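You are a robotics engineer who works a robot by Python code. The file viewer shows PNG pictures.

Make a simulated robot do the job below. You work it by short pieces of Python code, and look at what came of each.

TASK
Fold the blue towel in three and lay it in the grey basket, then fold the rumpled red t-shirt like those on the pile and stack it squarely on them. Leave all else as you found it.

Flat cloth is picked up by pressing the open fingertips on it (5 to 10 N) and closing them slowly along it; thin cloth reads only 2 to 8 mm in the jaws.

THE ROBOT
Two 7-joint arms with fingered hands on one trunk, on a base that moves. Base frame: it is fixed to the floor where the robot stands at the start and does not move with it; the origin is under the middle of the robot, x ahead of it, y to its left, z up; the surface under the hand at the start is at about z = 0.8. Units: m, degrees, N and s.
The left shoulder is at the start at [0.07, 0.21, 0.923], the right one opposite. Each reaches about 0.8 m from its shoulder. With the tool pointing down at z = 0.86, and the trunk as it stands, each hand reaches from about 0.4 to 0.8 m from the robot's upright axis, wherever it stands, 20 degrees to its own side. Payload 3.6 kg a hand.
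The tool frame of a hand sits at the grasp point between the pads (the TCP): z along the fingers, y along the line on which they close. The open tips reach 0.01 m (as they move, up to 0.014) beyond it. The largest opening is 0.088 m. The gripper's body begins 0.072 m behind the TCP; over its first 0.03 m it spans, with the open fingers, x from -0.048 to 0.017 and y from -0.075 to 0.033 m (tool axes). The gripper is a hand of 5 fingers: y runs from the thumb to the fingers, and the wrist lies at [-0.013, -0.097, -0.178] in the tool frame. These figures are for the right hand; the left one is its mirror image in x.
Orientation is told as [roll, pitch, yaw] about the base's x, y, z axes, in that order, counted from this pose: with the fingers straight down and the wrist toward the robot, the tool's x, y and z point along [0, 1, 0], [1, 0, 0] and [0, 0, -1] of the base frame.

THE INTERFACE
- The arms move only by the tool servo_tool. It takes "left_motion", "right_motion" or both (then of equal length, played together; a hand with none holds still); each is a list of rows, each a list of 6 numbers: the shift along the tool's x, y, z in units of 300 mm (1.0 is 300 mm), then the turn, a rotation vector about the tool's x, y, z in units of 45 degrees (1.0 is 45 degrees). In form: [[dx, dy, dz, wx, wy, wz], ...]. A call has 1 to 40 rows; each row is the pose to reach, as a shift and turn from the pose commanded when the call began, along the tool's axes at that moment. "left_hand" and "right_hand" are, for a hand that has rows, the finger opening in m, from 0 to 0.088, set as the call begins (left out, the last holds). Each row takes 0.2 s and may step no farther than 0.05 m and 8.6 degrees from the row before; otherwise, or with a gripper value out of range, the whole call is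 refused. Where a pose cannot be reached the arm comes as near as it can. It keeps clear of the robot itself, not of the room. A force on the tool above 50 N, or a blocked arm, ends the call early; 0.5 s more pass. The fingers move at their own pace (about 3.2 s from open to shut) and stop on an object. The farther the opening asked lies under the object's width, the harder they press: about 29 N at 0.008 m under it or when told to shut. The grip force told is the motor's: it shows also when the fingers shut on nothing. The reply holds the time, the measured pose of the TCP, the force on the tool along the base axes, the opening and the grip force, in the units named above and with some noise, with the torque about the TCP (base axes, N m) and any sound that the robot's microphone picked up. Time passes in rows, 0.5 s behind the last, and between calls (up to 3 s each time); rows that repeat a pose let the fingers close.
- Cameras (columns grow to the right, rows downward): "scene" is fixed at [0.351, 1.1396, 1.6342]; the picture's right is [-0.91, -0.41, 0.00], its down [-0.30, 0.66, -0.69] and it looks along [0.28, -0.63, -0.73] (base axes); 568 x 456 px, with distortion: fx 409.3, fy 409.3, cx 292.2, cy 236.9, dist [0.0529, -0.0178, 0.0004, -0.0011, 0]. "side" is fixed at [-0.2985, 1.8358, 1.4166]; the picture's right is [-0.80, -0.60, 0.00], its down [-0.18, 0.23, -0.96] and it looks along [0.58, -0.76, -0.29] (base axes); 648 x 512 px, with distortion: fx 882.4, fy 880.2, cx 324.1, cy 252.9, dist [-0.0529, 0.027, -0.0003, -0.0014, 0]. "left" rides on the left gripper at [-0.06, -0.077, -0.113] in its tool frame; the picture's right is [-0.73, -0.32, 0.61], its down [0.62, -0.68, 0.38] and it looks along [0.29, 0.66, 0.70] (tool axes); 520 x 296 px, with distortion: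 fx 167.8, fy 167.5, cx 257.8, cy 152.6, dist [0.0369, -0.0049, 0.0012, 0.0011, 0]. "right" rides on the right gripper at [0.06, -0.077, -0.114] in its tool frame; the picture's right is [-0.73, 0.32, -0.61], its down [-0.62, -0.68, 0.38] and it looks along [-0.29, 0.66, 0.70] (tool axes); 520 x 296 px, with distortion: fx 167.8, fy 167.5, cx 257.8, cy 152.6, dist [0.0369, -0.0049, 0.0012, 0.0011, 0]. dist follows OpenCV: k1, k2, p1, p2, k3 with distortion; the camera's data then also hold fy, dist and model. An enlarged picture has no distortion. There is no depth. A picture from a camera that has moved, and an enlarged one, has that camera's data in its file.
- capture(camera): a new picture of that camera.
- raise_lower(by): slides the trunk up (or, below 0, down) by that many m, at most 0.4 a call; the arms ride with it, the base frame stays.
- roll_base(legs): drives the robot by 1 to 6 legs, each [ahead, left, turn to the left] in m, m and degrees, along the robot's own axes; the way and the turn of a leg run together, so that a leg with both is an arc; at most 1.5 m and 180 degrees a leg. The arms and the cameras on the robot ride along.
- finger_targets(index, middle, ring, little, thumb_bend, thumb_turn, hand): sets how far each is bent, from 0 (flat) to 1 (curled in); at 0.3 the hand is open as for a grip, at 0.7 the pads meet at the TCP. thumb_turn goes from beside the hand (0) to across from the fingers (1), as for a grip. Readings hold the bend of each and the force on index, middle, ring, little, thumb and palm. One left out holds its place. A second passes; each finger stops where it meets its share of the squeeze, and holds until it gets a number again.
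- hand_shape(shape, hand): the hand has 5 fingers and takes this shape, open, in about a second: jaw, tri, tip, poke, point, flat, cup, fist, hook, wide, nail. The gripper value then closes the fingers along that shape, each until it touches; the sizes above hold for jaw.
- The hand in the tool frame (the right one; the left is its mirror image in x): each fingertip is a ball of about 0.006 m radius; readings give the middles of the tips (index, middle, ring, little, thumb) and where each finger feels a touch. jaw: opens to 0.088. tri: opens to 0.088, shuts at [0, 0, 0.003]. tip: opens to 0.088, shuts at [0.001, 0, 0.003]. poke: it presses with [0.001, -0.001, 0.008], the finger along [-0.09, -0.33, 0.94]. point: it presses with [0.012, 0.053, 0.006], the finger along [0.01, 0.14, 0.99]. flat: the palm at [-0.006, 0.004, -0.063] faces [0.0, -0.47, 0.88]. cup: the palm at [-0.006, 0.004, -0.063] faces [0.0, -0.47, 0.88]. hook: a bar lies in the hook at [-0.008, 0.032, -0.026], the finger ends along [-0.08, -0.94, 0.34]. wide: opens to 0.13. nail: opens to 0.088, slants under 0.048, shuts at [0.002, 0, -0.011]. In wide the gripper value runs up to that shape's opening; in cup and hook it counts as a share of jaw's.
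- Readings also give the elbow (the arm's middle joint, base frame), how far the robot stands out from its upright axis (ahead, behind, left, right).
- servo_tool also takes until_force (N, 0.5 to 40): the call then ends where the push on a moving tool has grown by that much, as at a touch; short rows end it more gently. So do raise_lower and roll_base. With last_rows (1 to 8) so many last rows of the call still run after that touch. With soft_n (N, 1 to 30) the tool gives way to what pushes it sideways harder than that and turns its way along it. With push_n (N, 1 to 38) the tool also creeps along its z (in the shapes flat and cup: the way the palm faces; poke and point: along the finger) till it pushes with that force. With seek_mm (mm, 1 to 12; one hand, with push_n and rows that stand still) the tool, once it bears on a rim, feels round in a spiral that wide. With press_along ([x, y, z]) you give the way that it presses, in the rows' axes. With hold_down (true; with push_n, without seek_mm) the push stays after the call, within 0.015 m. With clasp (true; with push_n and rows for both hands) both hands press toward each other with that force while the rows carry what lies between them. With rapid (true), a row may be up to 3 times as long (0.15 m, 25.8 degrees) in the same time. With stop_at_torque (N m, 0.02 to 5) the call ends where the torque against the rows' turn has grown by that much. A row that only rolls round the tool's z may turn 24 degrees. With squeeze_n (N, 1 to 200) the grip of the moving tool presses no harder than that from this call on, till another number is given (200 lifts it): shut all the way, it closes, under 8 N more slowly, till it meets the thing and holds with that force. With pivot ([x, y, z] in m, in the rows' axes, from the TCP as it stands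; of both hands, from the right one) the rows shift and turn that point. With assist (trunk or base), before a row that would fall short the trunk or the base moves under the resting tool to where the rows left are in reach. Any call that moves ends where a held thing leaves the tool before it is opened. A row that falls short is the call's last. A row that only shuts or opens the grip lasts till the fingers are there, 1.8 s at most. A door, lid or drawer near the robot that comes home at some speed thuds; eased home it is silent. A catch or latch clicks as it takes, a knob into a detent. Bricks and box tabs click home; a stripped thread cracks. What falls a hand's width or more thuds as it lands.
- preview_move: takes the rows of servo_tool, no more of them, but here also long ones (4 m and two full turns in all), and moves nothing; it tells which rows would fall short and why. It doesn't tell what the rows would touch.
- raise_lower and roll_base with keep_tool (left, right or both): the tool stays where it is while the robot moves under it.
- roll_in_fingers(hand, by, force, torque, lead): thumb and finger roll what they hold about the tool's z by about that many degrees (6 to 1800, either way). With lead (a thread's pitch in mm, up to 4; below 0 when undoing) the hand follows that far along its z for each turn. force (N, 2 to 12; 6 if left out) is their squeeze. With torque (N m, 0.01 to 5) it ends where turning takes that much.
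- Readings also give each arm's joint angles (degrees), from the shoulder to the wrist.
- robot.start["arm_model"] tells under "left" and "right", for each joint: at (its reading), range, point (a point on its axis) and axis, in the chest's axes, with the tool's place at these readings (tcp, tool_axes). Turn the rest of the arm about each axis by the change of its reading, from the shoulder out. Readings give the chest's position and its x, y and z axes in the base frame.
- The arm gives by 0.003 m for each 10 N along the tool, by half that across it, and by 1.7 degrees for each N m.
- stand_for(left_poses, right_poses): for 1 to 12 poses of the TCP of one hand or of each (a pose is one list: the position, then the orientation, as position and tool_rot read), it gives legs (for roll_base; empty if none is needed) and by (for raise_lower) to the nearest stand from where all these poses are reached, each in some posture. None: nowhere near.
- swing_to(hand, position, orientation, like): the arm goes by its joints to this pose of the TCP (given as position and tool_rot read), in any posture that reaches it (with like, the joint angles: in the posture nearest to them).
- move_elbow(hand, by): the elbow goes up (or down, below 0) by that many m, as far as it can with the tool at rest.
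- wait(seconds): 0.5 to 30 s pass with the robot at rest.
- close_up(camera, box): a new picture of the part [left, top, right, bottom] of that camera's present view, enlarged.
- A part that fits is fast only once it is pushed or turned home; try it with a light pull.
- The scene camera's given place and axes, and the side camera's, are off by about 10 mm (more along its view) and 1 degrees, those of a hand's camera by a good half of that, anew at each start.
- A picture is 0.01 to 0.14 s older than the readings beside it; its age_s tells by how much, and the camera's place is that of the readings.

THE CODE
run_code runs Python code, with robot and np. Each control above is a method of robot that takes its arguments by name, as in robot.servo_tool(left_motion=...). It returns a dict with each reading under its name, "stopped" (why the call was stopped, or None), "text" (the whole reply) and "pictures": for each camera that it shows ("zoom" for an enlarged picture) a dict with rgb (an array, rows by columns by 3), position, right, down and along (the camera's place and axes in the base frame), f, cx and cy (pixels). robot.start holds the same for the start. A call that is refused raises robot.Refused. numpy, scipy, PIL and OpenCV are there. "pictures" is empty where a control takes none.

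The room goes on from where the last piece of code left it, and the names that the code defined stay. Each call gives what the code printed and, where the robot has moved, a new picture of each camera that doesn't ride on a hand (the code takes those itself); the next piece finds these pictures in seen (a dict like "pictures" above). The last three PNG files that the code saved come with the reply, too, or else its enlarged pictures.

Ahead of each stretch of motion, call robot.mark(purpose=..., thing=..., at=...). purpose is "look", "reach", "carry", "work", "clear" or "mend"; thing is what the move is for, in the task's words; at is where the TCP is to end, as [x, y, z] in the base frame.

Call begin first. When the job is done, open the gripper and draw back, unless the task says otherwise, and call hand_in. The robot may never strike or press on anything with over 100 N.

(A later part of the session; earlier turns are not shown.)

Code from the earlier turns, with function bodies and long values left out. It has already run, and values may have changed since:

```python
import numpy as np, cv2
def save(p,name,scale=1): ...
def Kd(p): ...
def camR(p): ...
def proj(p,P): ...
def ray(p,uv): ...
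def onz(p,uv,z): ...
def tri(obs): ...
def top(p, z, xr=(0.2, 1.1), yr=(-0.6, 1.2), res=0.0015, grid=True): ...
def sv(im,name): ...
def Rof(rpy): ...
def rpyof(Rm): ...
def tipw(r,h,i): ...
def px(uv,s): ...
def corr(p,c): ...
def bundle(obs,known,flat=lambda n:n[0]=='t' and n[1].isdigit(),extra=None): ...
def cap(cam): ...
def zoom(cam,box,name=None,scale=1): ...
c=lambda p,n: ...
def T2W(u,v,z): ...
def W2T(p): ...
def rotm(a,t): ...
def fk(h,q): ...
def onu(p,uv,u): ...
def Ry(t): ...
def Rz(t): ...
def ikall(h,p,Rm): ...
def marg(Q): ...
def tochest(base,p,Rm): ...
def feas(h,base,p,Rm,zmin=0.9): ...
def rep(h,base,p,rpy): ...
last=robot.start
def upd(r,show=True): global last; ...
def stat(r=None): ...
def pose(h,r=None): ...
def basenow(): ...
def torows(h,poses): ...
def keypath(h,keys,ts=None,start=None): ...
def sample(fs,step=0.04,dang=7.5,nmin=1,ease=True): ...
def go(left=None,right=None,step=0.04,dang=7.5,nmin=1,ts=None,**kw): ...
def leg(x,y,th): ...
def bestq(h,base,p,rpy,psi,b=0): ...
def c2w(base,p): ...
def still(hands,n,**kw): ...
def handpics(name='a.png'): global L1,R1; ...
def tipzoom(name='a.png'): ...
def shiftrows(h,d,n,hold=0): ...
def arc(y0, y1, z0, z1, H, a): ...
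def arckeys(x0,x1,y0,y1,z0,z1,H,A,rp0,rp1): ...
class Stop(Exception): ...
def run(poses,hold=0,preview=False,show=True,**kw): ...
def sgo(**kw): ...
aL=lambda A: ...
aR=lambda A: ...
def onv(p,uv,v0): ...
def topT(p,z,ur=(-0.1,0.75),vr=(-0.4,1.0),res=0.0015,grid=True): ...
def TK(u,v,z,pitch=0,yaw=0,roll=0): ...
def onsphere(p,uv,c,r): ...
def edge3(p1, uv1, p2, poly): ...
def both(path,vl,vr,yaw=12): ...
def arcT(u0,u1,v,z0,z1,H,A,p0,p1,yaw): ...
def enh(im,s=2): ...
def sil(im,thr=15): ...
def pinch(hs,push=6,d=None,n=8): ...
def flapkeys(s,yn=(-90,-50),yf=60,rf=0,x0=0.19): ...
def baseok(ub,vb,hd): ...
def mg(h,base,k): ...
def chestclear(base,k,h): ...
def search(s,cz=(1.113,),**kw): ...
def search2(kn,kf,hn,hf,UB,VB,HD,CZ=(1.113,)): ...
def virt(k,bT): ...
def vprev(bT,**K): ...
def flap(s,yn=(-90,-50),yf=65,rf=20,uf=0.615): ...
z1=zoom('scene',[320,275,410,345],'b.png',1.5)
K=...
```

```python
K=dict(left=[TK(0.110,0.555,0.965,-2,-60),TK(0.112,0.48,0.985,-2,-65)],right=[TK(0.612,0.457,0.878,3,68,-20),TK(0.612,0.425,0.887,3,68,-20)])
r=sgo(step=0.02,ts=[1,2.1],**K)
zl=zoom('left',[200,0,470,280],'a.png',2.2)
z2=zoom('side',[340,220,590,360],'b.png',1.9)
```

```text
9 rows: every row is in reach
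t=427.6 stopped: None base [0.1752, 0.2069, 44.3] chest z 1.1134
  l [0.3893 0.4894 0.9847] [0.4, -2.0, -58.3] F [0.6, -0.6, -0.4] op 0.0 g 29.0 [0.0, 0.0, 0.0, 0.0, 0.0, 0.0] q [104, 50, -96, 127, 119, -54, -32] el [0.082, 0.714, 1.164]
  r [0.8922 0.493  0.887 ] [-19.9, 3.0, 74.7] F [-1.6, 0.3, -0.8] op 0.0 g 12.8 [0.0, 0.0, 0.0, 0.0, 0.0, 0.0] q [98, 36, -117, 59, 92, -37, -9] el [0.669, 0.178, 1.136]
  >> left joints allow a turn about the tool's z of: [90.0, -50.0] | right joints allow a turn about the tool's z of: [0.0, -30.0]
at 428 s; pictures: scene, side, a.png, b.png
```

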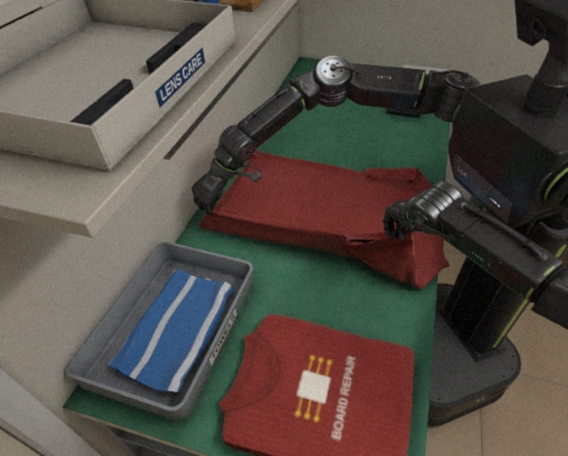

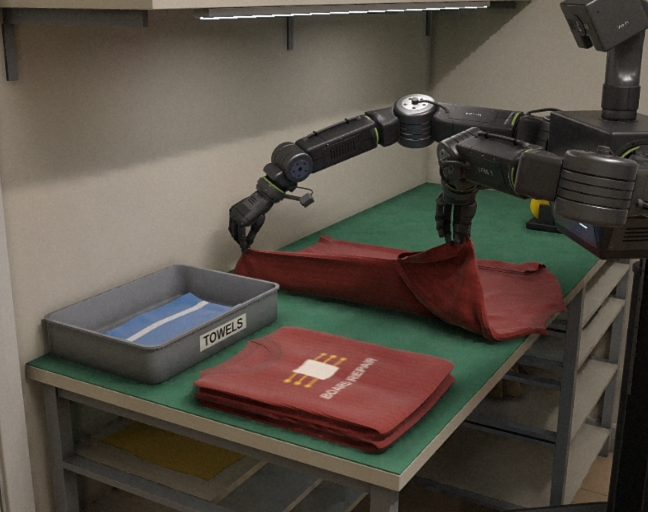

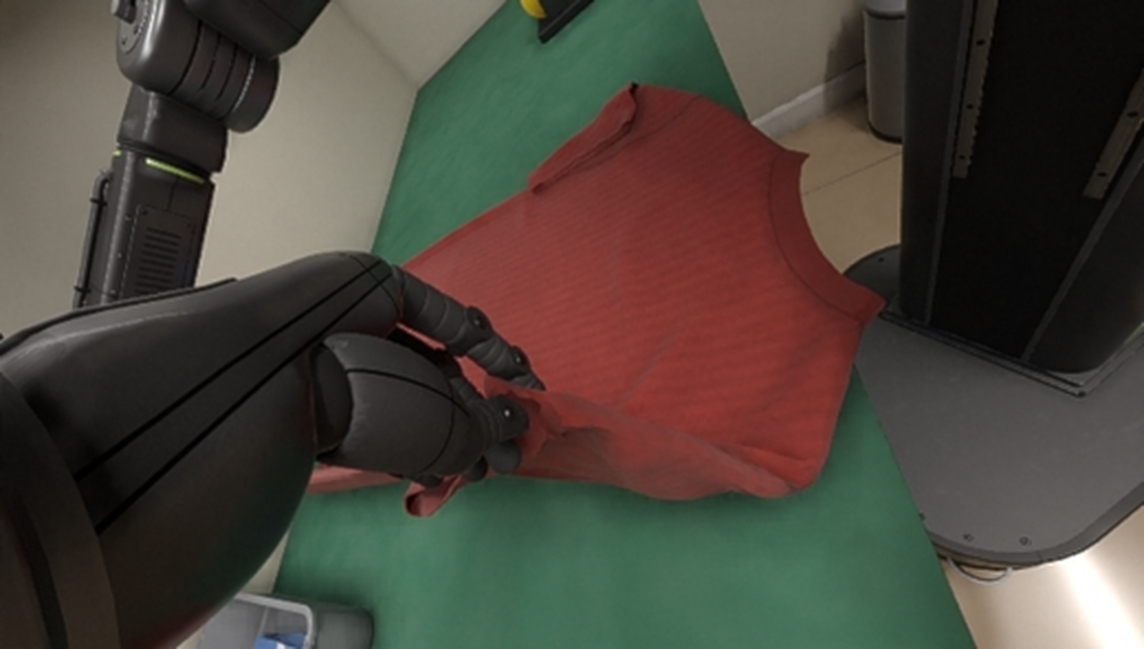

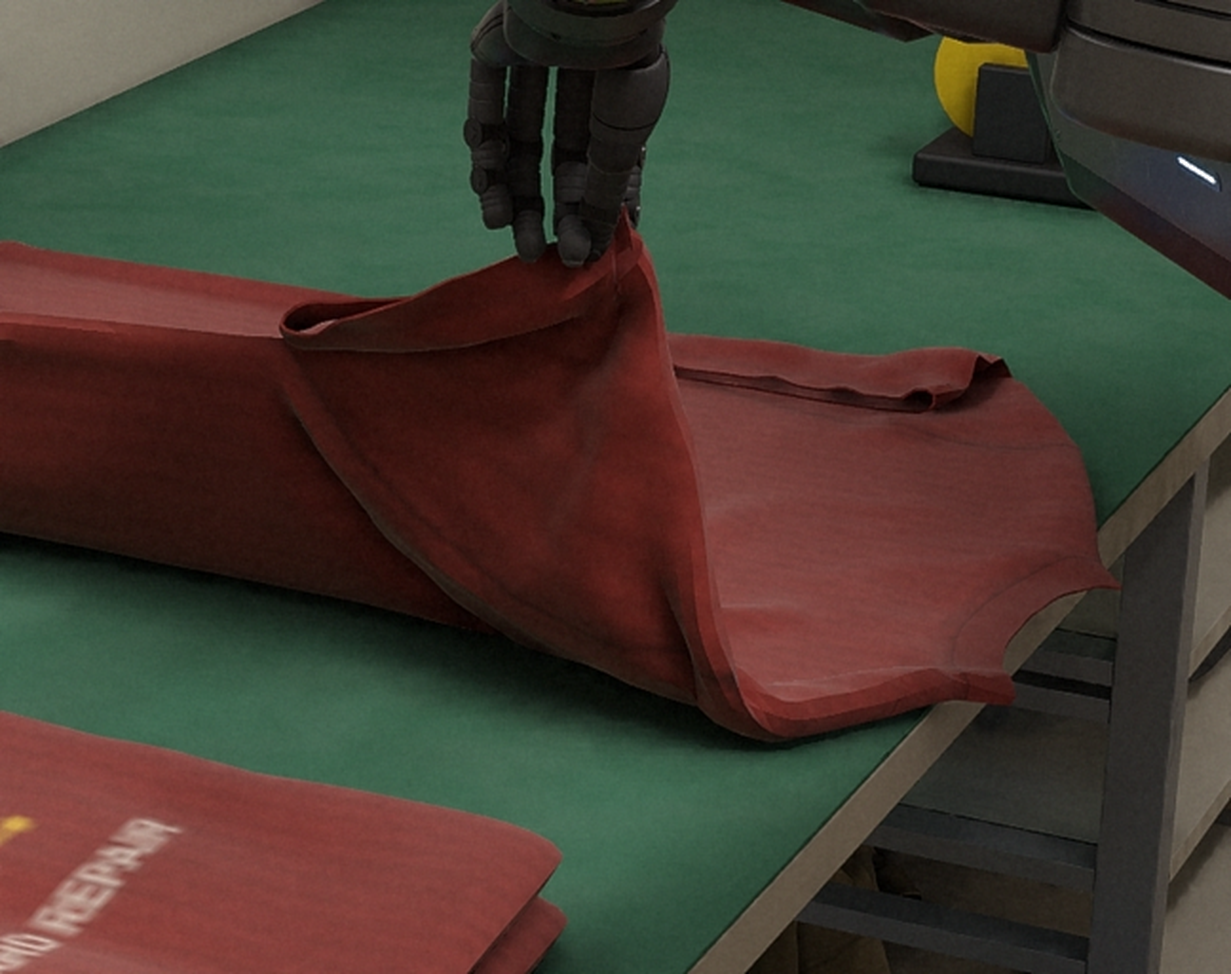

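```python
K=dict(left=[TK(0.116,0.39,0.955,-2,-66),TK(0.121,0.31,0.90,-2,-62),TK(0.124,0.268,0.85,-2,-58)],right=[TK(0.612,0.392,0.882,3,68,-20),TK(0.612,0.365,0.862,3,68,-20),TK(0.612,0.352,0.84,3,68,-20)])
r=sgo(step=0.02,ts=[0.095,0.19,0.26],**K)
handpics('a.png')
z2=zoom('side',[220,220,590,370],'b.png',1.9)
z1=zoom('scene',[170,120,470,320]); sv(topT(z1,0.808,(-0.08,0.72),(-0.08,0.55),0.0008),'c.png')
```

```text
14 rows: every row is in reach
t=432.4 stopped: None base [0.1752, 0.2068, 44.3] chest z 1.1142
  l [0.4261 0.2812 0.8503] [-0.2, -2.2, -51.5] F [-0.2, -0.6, -0.1] op 0.0 g 28.9 [0.1, 0.1, 0.0, 0.0, 0.0, 0.0] q [91, 8, -110, 130, 52, -41, 42] el [0.285, 0.637, 1.109]
  r [0.9008 0.42   0.8397] [-19.9, 3.0, 74.7] F [-1.3, 0.0, -0.7] op 0.0 g 13.3 [0.0, 0.0, 0.1, 0.0, 0.0, 0.0] q [96, 47, -121, 69, 87, -30, -8] el [0.677, 0.119, 1.124]
  >> left joints allow a turn about the tool's z of: [20.0, -20.0] | right joints allow a turn about the tool's z of: [0.0, 0.0]
at 433 s; pictures: scene, side, a.png, b.png, c.png
```

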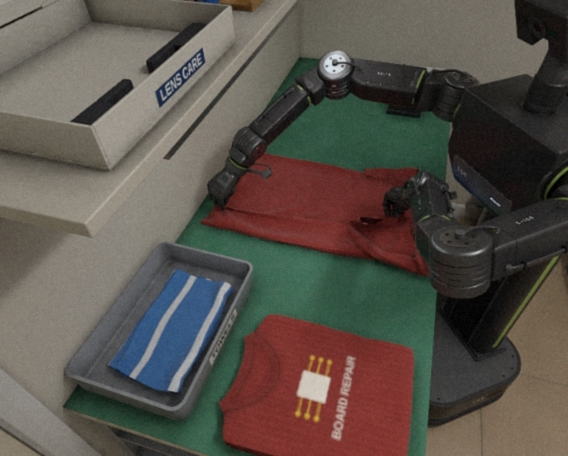

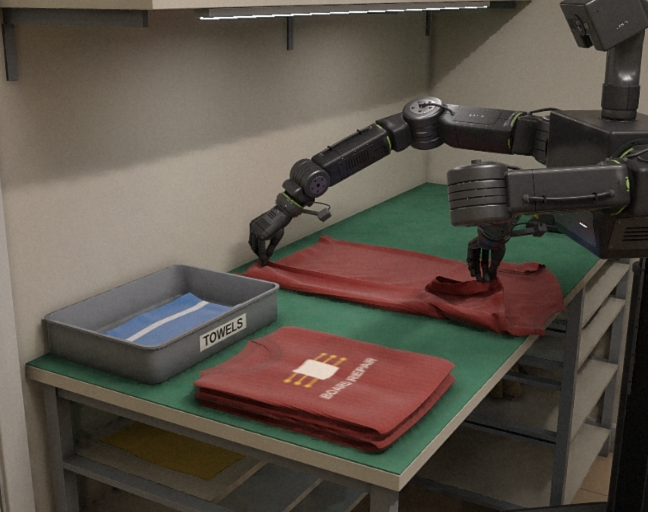

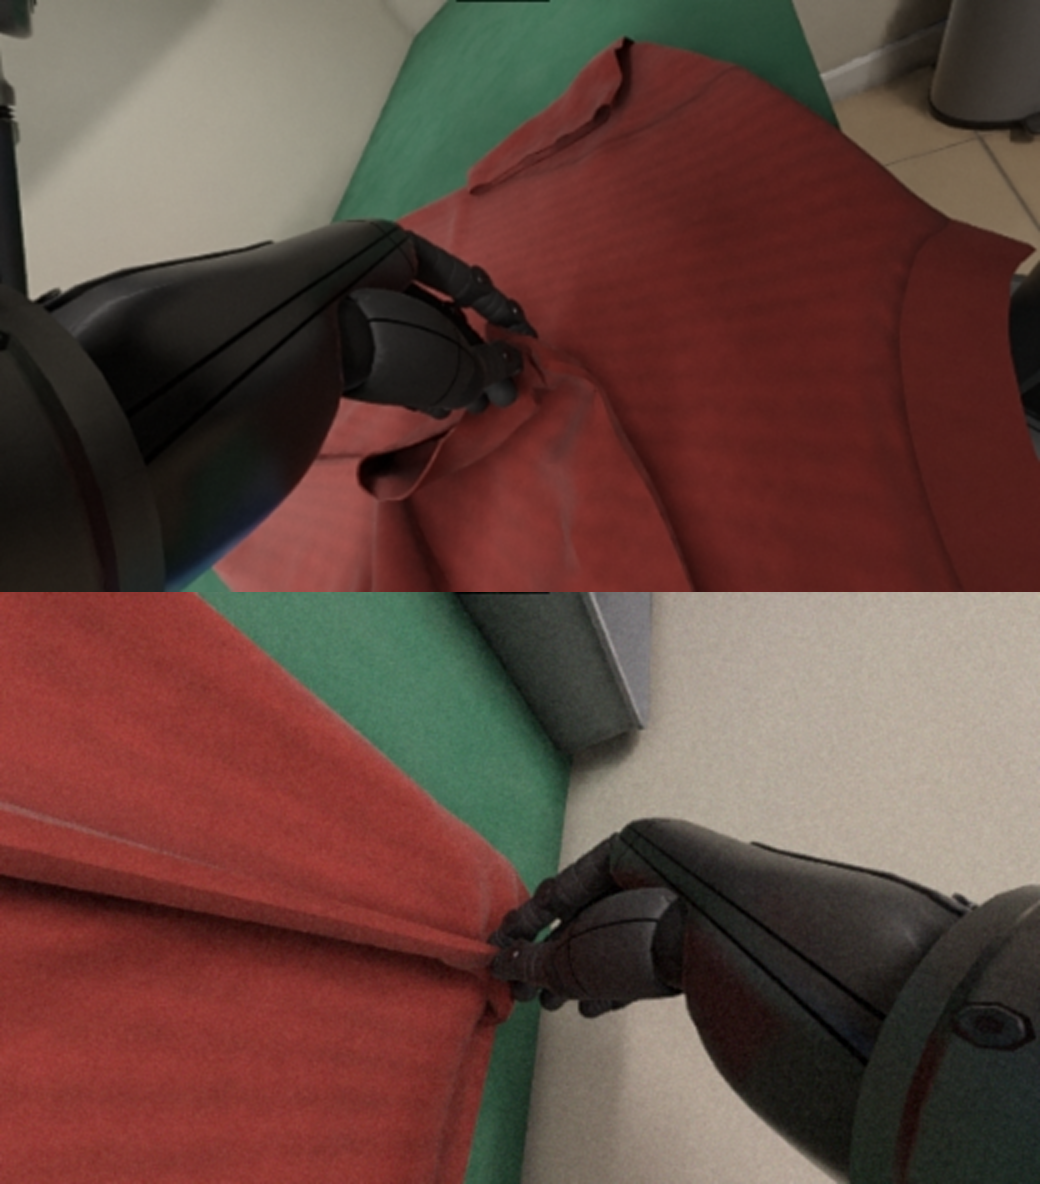

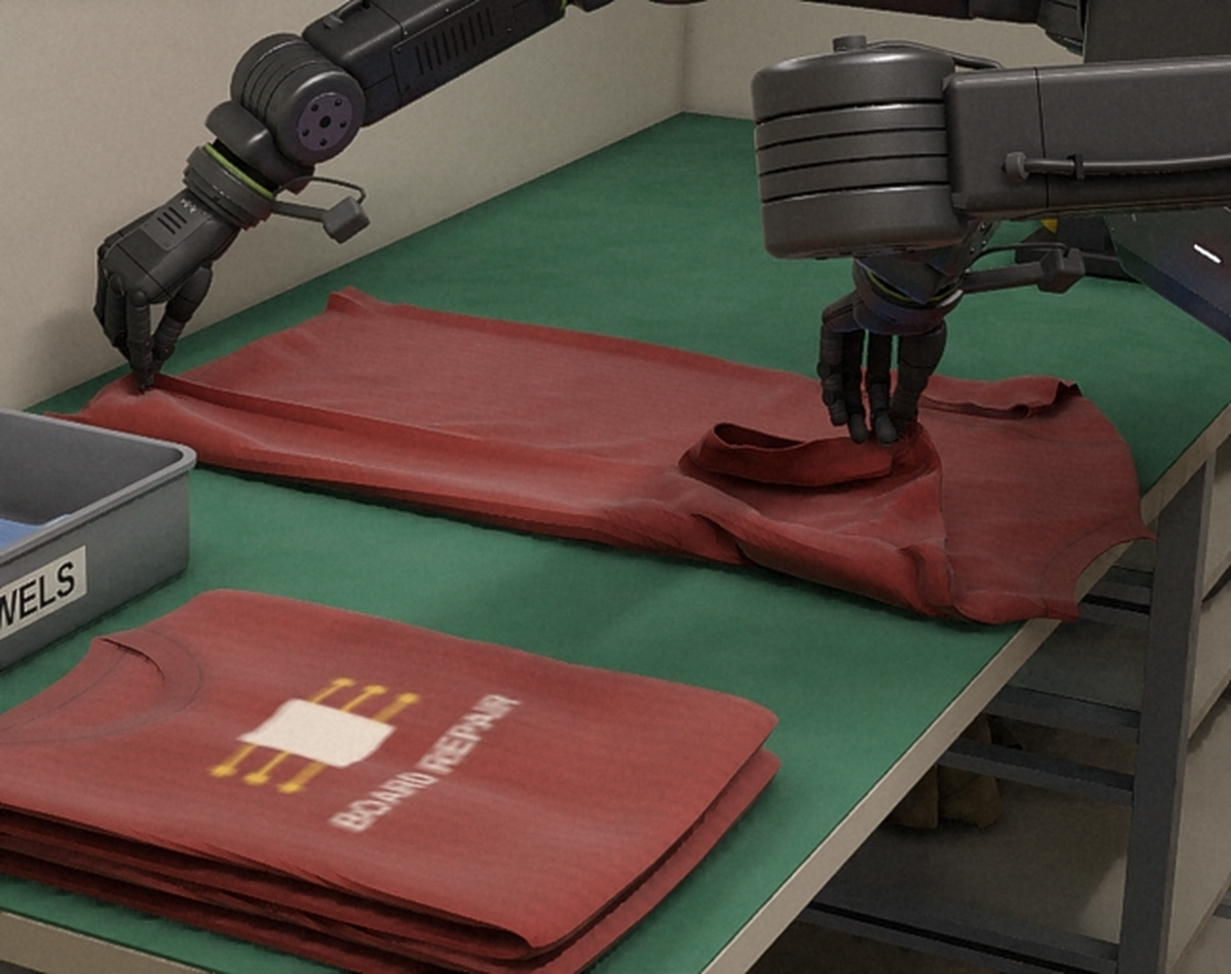

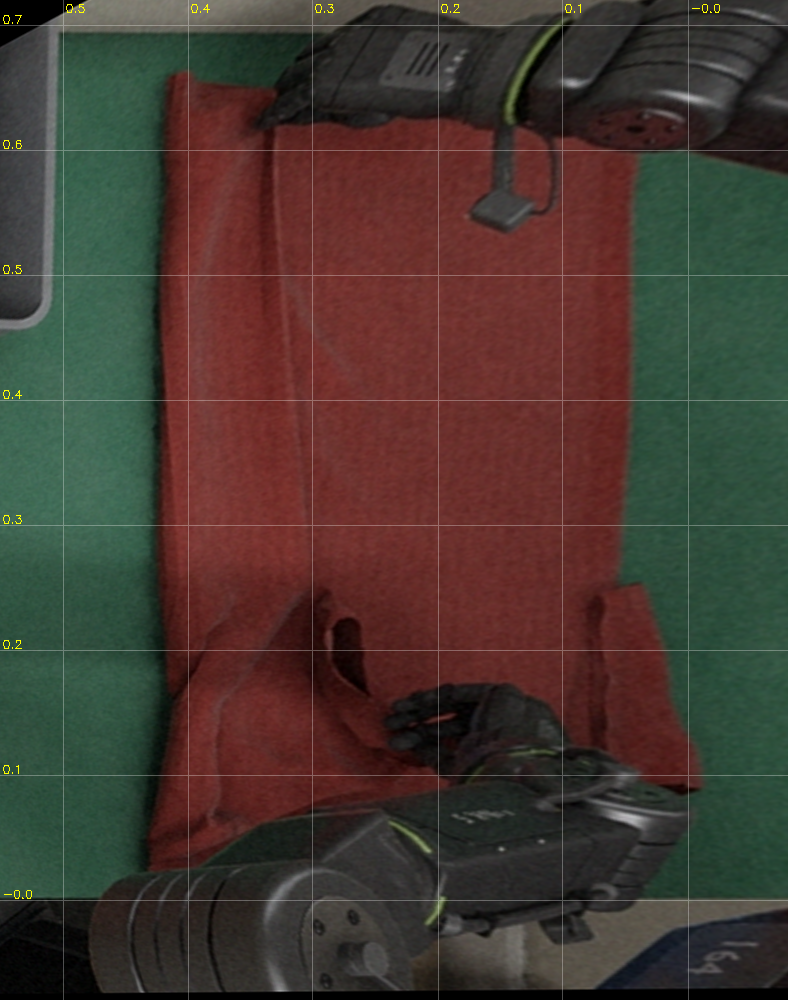

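```python
K=dict(left=[TK(0.135,0.32,0.90,-2,-62),TK(0.142,0.385,0.925,-2,-65),TK(0.143,0.325,0.885,-2,-62),TK(0.143,0.288,0.838,-2,-58)],right=[TK(0.61,0.362,0.856,3,68,-20),TK(0.608,0.378,0.868,3,68,-20),TK(0.608,0.36,0.852,3,68,-20),TK(0.608,0.349,0.831,3,68,-20)])
robot.mark(purpose='work',thing='left side of the red t-shirt',at=[float(x) for x in K['left'][-1][0]])
r=sgo(step=0.022,ts=[0.075,0.15,0.225,0.29],**K)
z2=zoom('side',[220,220,590,370],'b.png',1.9)
z1=zoom('scene',[170,120,470,320]); sv(topT(z1,0.808,(-0.08,0.72),(-0.08,0.55),0.0008),'c.png')
```

```text
14 rows: every row is in reach
t=436.5 stopped: None base [0.1752, 0.2068, 44.3] chest z 1.1144
  l [0.4418 0.3027 0.8385] [0.1, -1.7, -51.1] F [-0.6, 0.0, -0.1] op 0.0 g 28.9 [0.0, 0.0, 0.1, 0.1, 0.0, 0.0] q [92, 10, -112, 126, 55, -37, 37] el [0.278, 0.643, 1.114]
  r [0.8979 0.4179 0.8312] [-20.5, 3.1, 74.7] F [-0.6, 0.7, -0.1] op 0.0 g 12.6 [0.0, 0.0, 0.0, 0.0, 0.0, 0.0] q [96, 47, -122, 70, 84, -29, -5] el [0.677, 0.118, 1.123]
  >> left joints allow a turn about the tool's z of: [10.0, -50.0] | right joints allow a turn about the tool's z of: [0.0, 0.0]
at 437 s; pictures: scene, side, b.png, c.png
```

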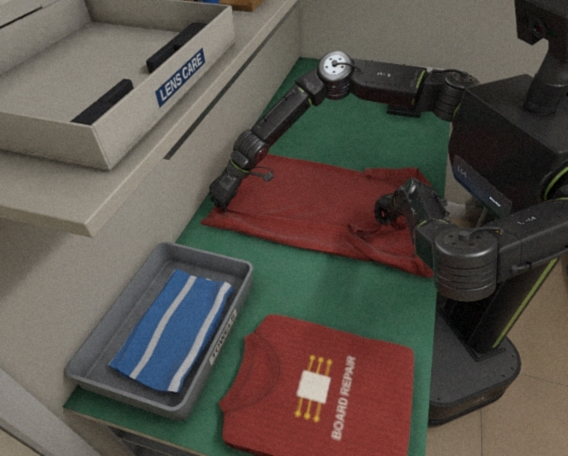

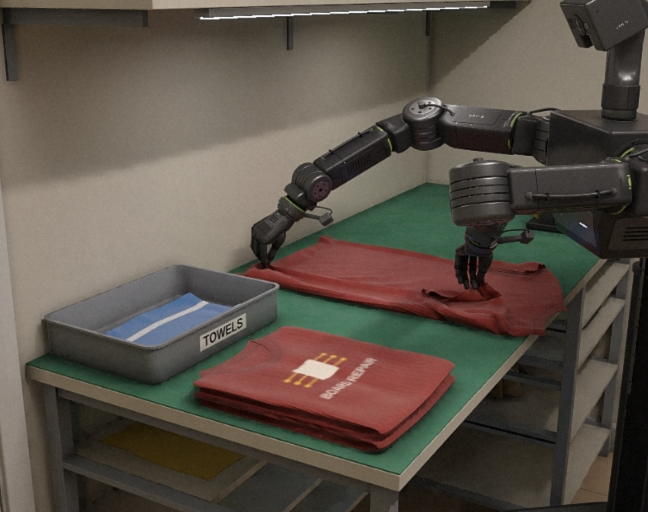

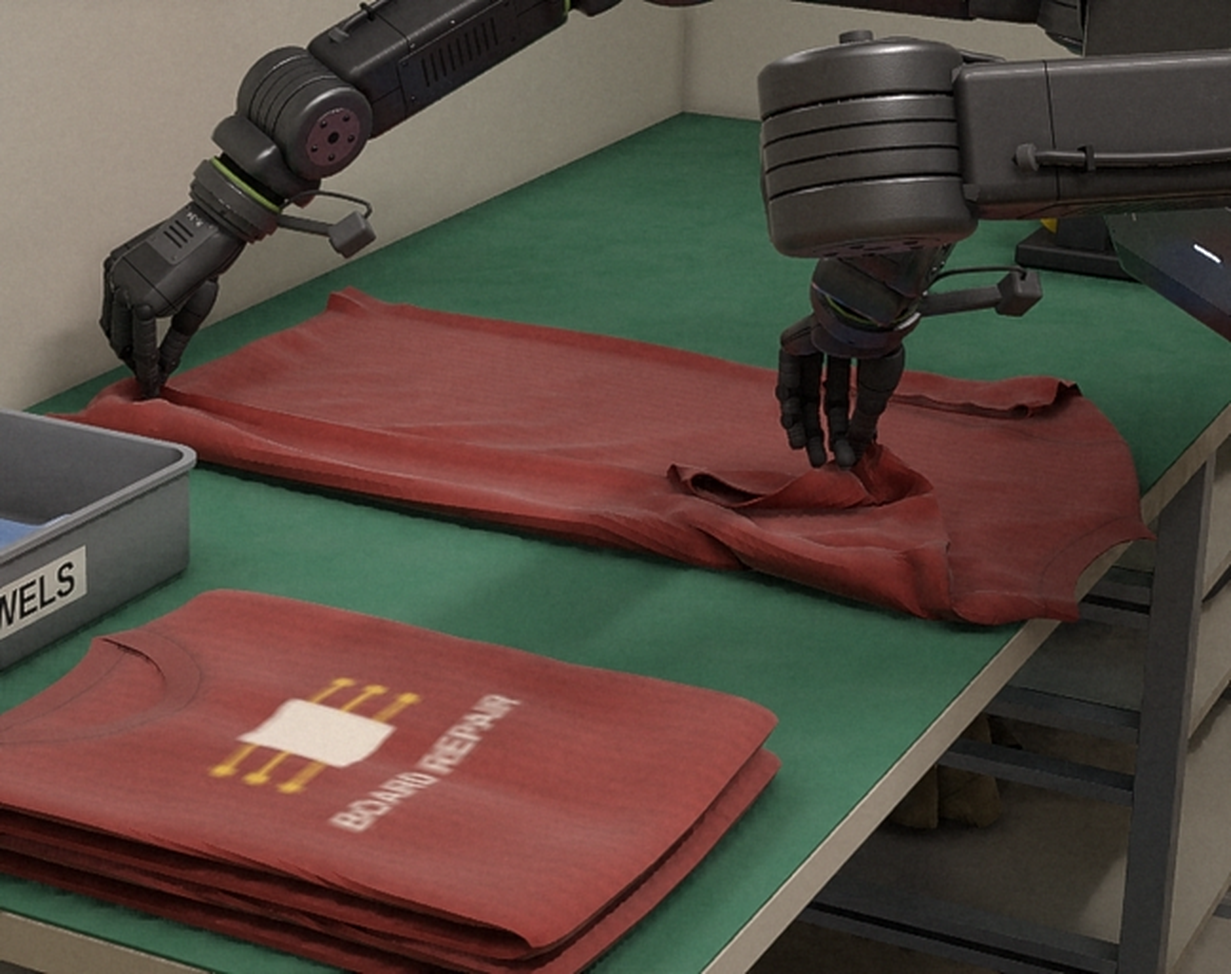

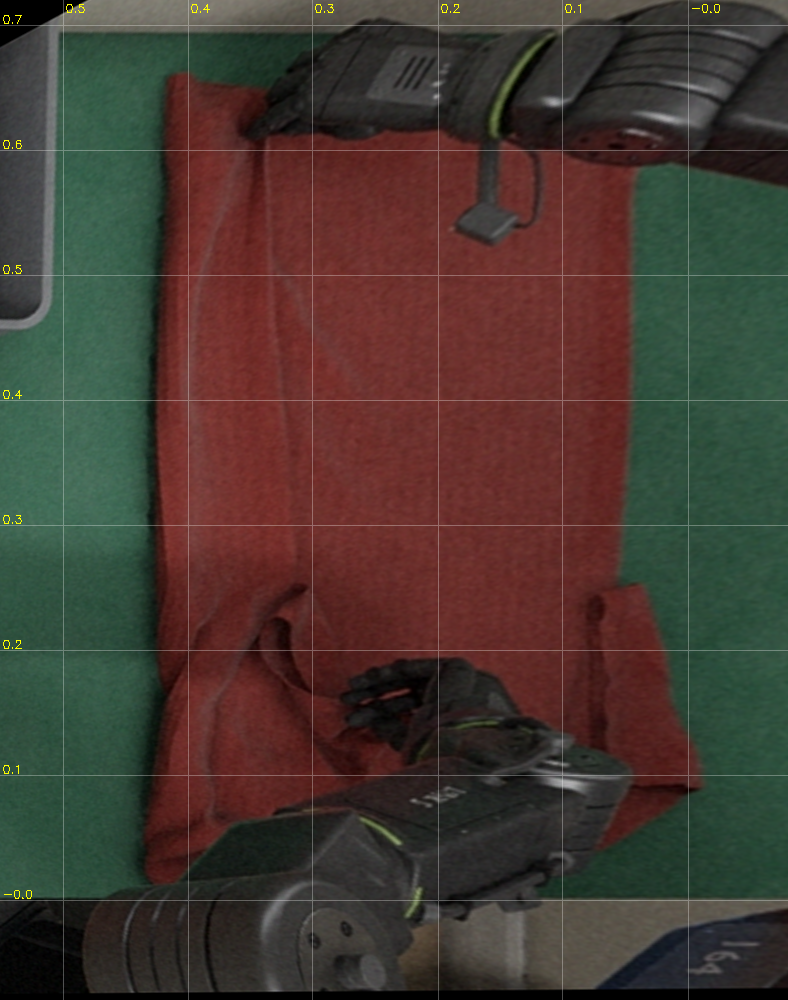

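```python
r=sgo(left=[TK(0.136,0.268,0.833,-2,-58)],right=[TK(0.608,0.347,0.829,3,68,-20)],step=0.008,show=False)
robot.mark(purpose='clear',thing='left side of the red t-shirt',at=[float(x) for x in T2W(0.15,0.28,0.92)])
r=run({h:shiftrows(h,[0,0,0.003],6,0) for h in('left','right')},left_hand=0.04,right_hand=0.04,show=False)
K=dict(left=[TK(0.138,0.268,0.87,-2,-58),TK(0.20,0.33,0.93,-6,-35)],right=[TK(0.606,0.345,0.865,3,68,-20),TK(0.53,0.27,0.94,-6,50,-10)])
r=sgo(step=0.03,ts=[1,3],**K)
handpics('a.png')
z2=zoom('side',[220,220,590,370],'b.png',1.9)
z1=zoom('scene',[170,120,470,320]); sv(topT(z1,0.808,(-0.08,0.72),(-0.08,0.55),0.0008),'c.png')
```

```text
4 rows: every row is in reach
7 rows: every row is in reach
t=442.6 stopped: None base [0.1752, 0.2069, 44.3] chest z 1.1133
  l [0.4945 0.3518 0.9303] [-0.2, -5.6, -28.5] F [-0.7, -0.8, -0.4] op 0.0408 g 0.0 [0.0, 0.1, 0.0, 0.0, 0.0, 0.0] q [99, 17, -101, 126, 59, -47, 52] el [0.249, 0.662, 1.157]
  r [0.8281 0.3303 0.9393] [-10.2, -6.3, 56.7] F [-0.2, 0.3, -0.9] op 0.0399 g 0.1 [0.0, 0.1, 0.0, 0.0, 0.0, 0.1] q [115, 75, -120, 108, 65, -46, 29] el [0.644, -0.029, 1.144]
  >> left joints allow a turn about the tool's z of: [20.0, -100.0] | right joints allow a turn about the tool's z of: [80.0, -90.0]
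at 443 s; pictures: scene, side, a.png, b.png, c.png
```

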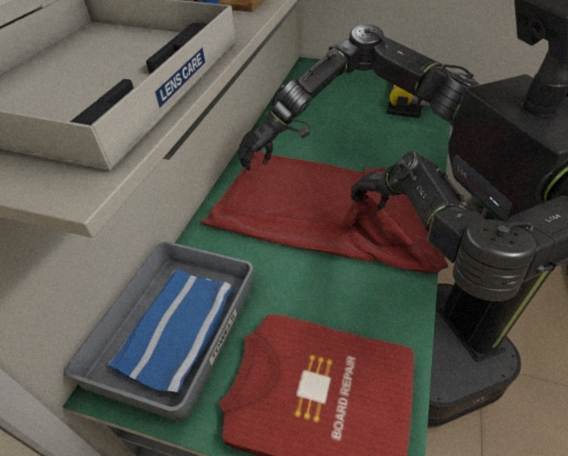

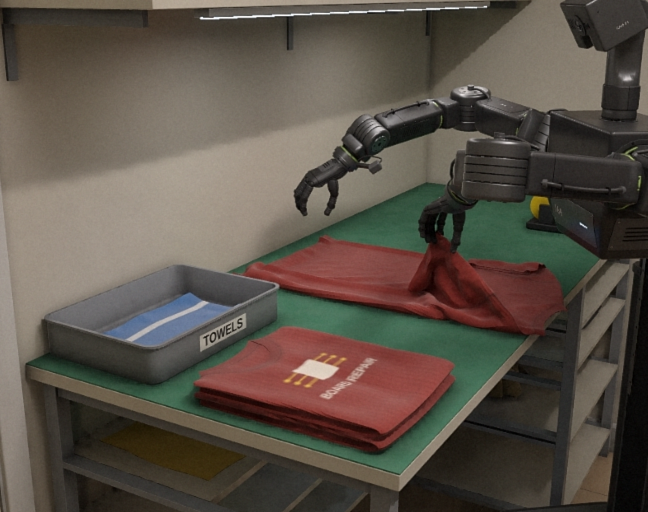

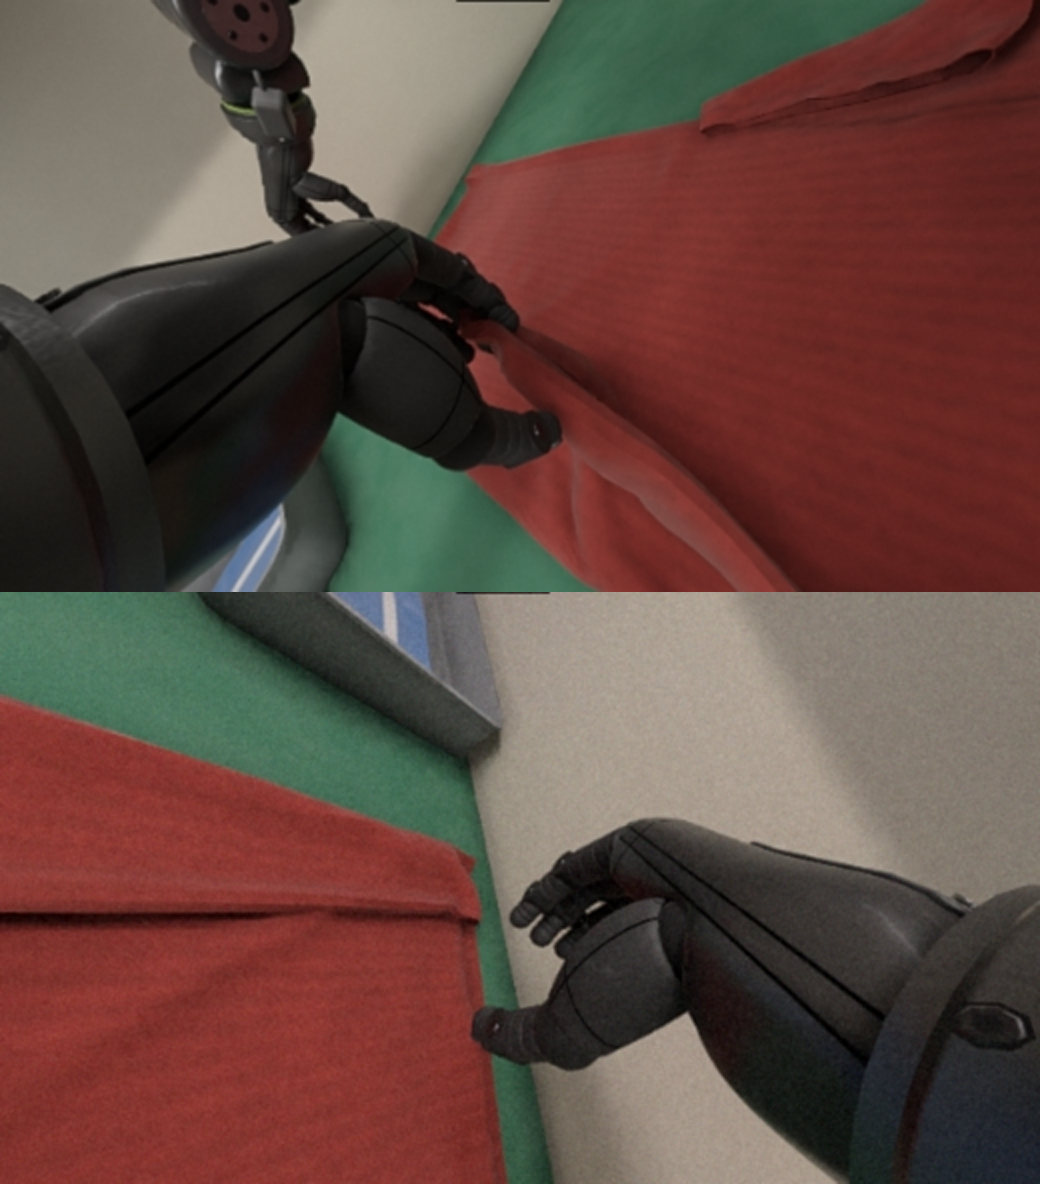

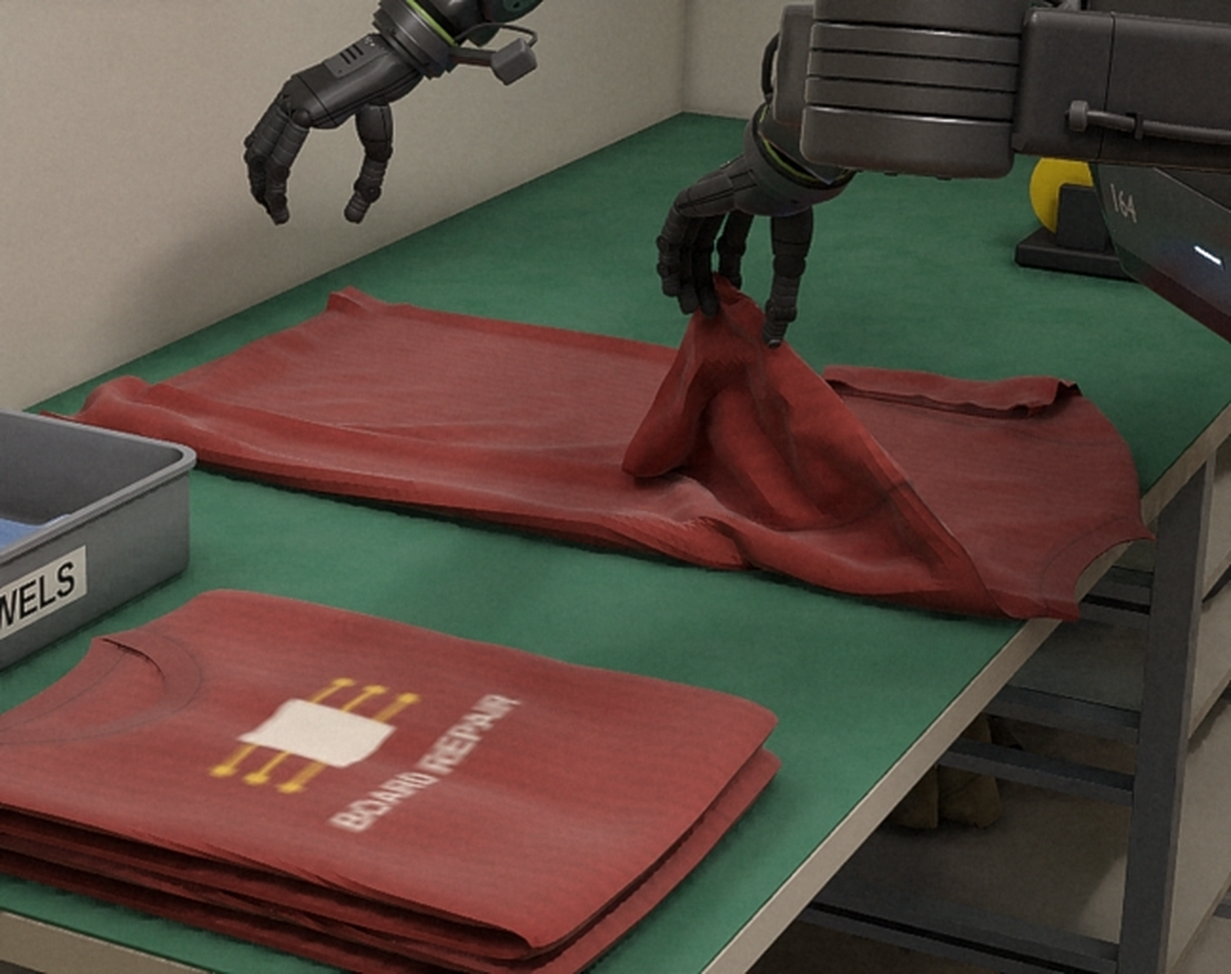

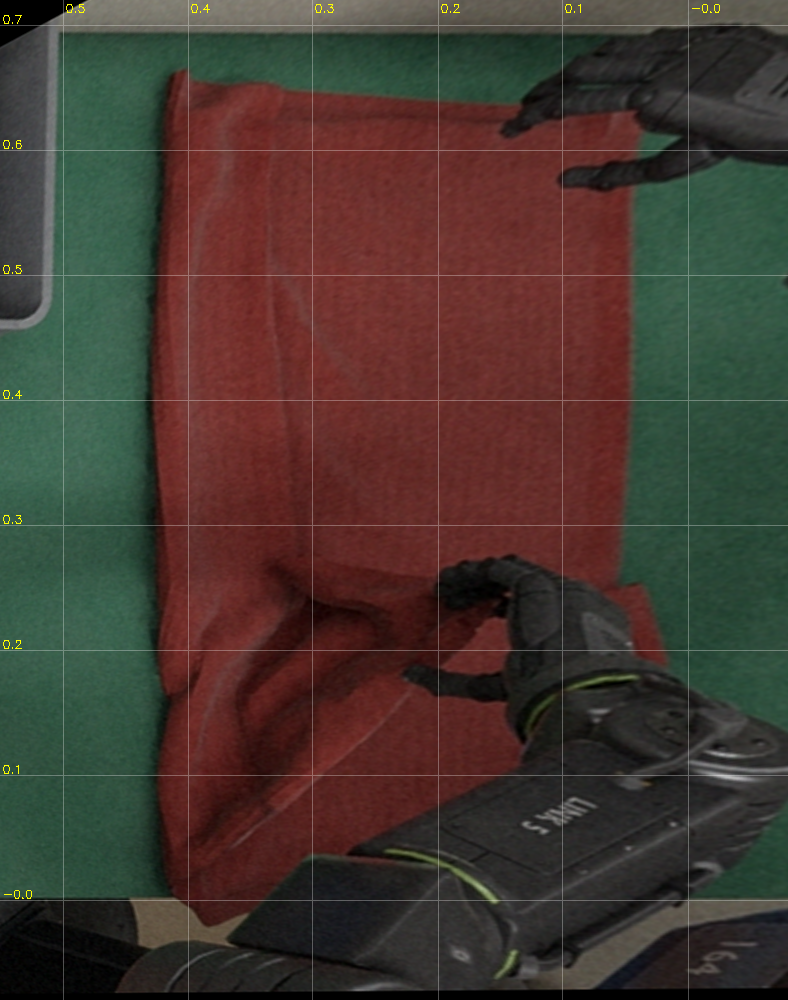

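```python
zl=zoom('left',[205,130,295,200],'a.png',2)
z2=zoom('side',[405,205,480,275],'b.png',1.6)
z1=zoom('scene',[340,175,400,235],'c.png',1.6)
print({k:v for k,v in last.items() if 'left' in k and k!='text'})
```

```text
{'left_position': [0.4945, 0.3518, 0.9303], 'left_tool_rot': [-0.2, -5.6, -28.5], 'left_ft_force': [-0.7, -0.8, -0.4], 'left_ft_torque': [0.08, -0.07, 0.08], 'left_opening': 0.0408, 'left_finger_force': 0.0, 'left_shape': 'jaw', 'left_bend': [0.52, 0.53, 0.51, 0.52, 0.52, 1.0], 'left_finger forces': [0.0, 0.1, 0.0, 0.0, 0.0, 0.0], 'left_fingertips': [[-0.0047, 0.0266, 0.0031], [0.0089, 0.0255, 0.0035], [0.0234, 0.0264, 0.0003], [0.0363, 0.0274, -0.0094], [-0.0003, -0.0263, 0.0035]], 'left_joint angles': [99.3, 16.6, -100.8, 126.4, 59.3, -46.6, 52.4], 'left_elbow': [0.249, 0.662, 1.157], "left joints allow a turn about the tool's z of": [20.0, -100.0], 'trunk travel left (down, up)': [-0.649, 0.291]}
at 443 s; pictures: a.png, b.png, c.png
```

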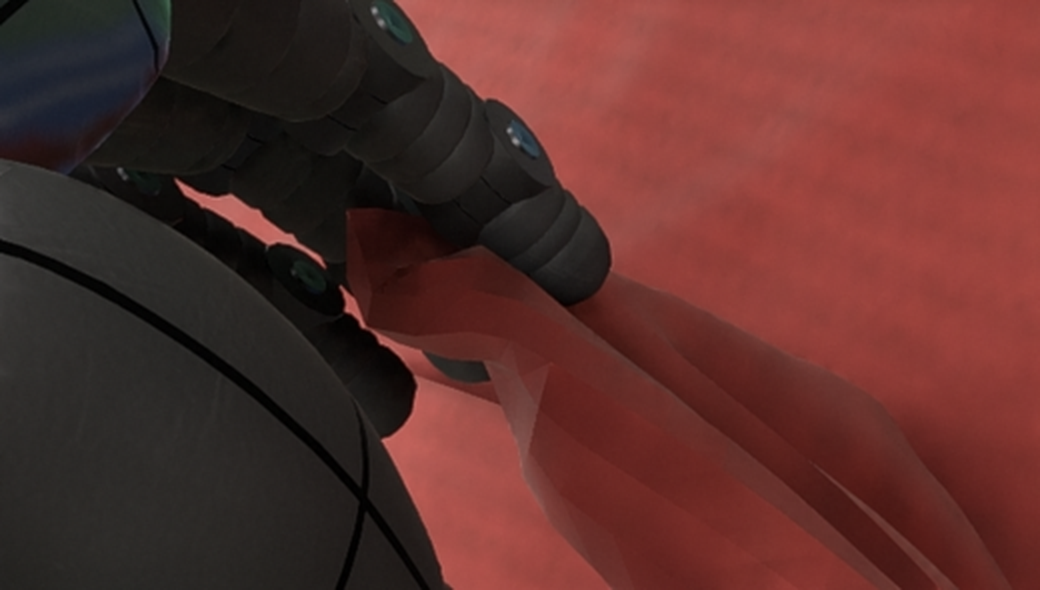

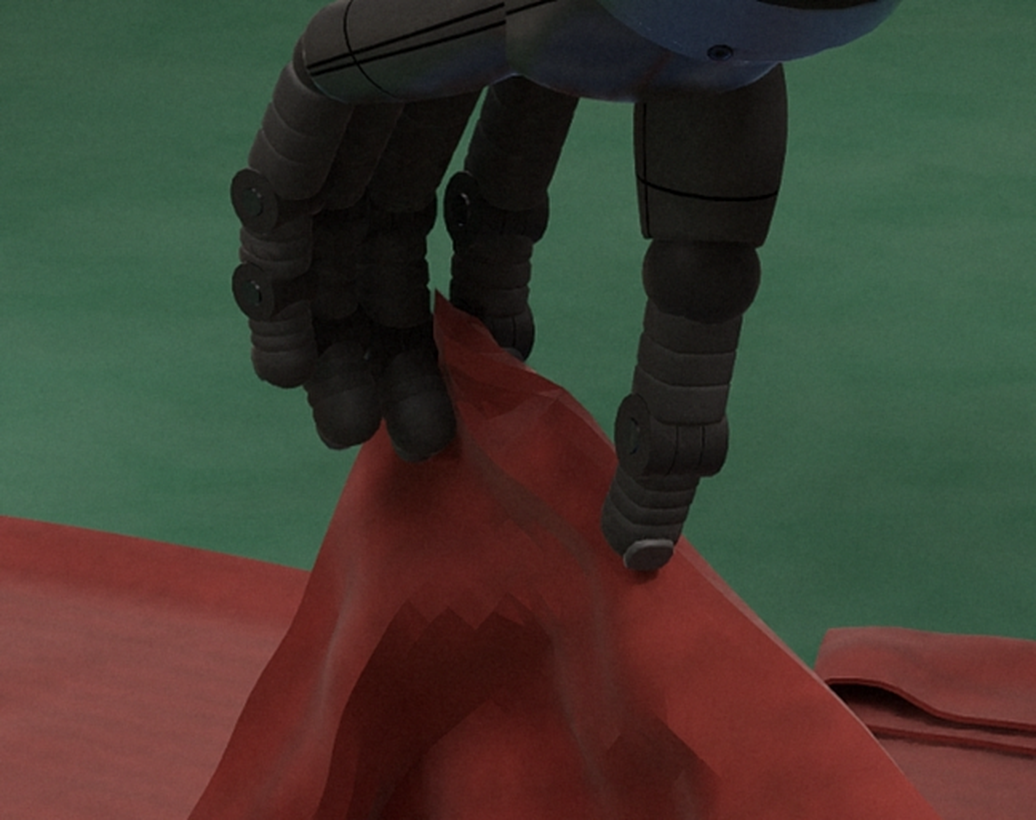

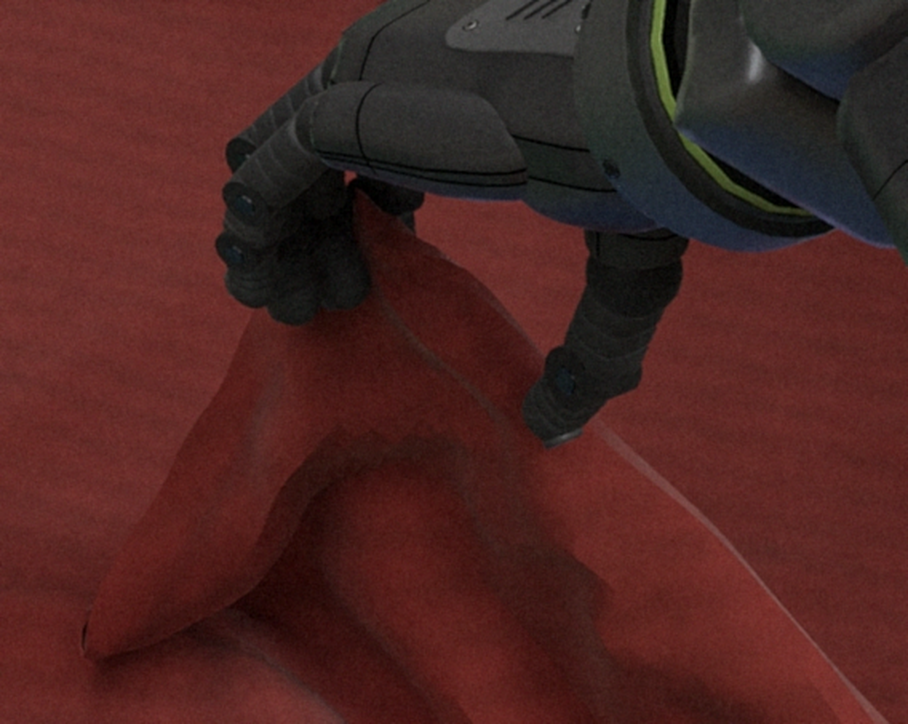

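```python
def WK(u,v,z,pitch,yaw,off=(0.002,0.028,-0.003)):
    k=TK(u,v,z,pitch,yaw); return (k[0]-Rof(k[1])@np.array(off),k[1])
kl=[WK(0.16,0.40,0.965,-4,-48),WK(0.115,0.49,0.965,-2,-62)]
robot.mark(purpose='mend',thing='left sleeve of the red t-shirt',at=[float(x) for x in kl[-1][0]])
r=sgo(left=kl,step=0.02)
z2=zoom('side',[340,200,590,360],'b.png',1.9)
zl=zoom('left',[200,0,470,280],'a.png',2.2)
```

```text
12 rows: every row is in reach
t=446.2 stopped: None base [0.1752, 0.2068, 44.3] chest z 1.1141
  l [0.3731 0.5215 0.9598] [0.2, -2.4, -55.1] F [0.3, -0.7, -0.5] op 0.0405 g 0.1 [0.0, 0.0, 0.0, 0.0, 0.0, 0.0] q [101, 56, -99, 127, 118, -53, -37] el [0.047, 0.715, 1.148]
  r [0.8277 0.3304 0.9394] [-10.1, -6.3, 56.7] F [-0.1, 0.4, -0.5] op 0.0399 g 0.1 [0.1, 0.1, 0.0, 0.0, 0.0, 0.1] q [115, 75, -120, 108, 65, -46, 29] el [0.644, -0.029, 1.144]
  >> left joints allow a turn about the tool's z of: [130.0, -50.0]
at 447 s; pictures: scene, side, b.png, a.png
```

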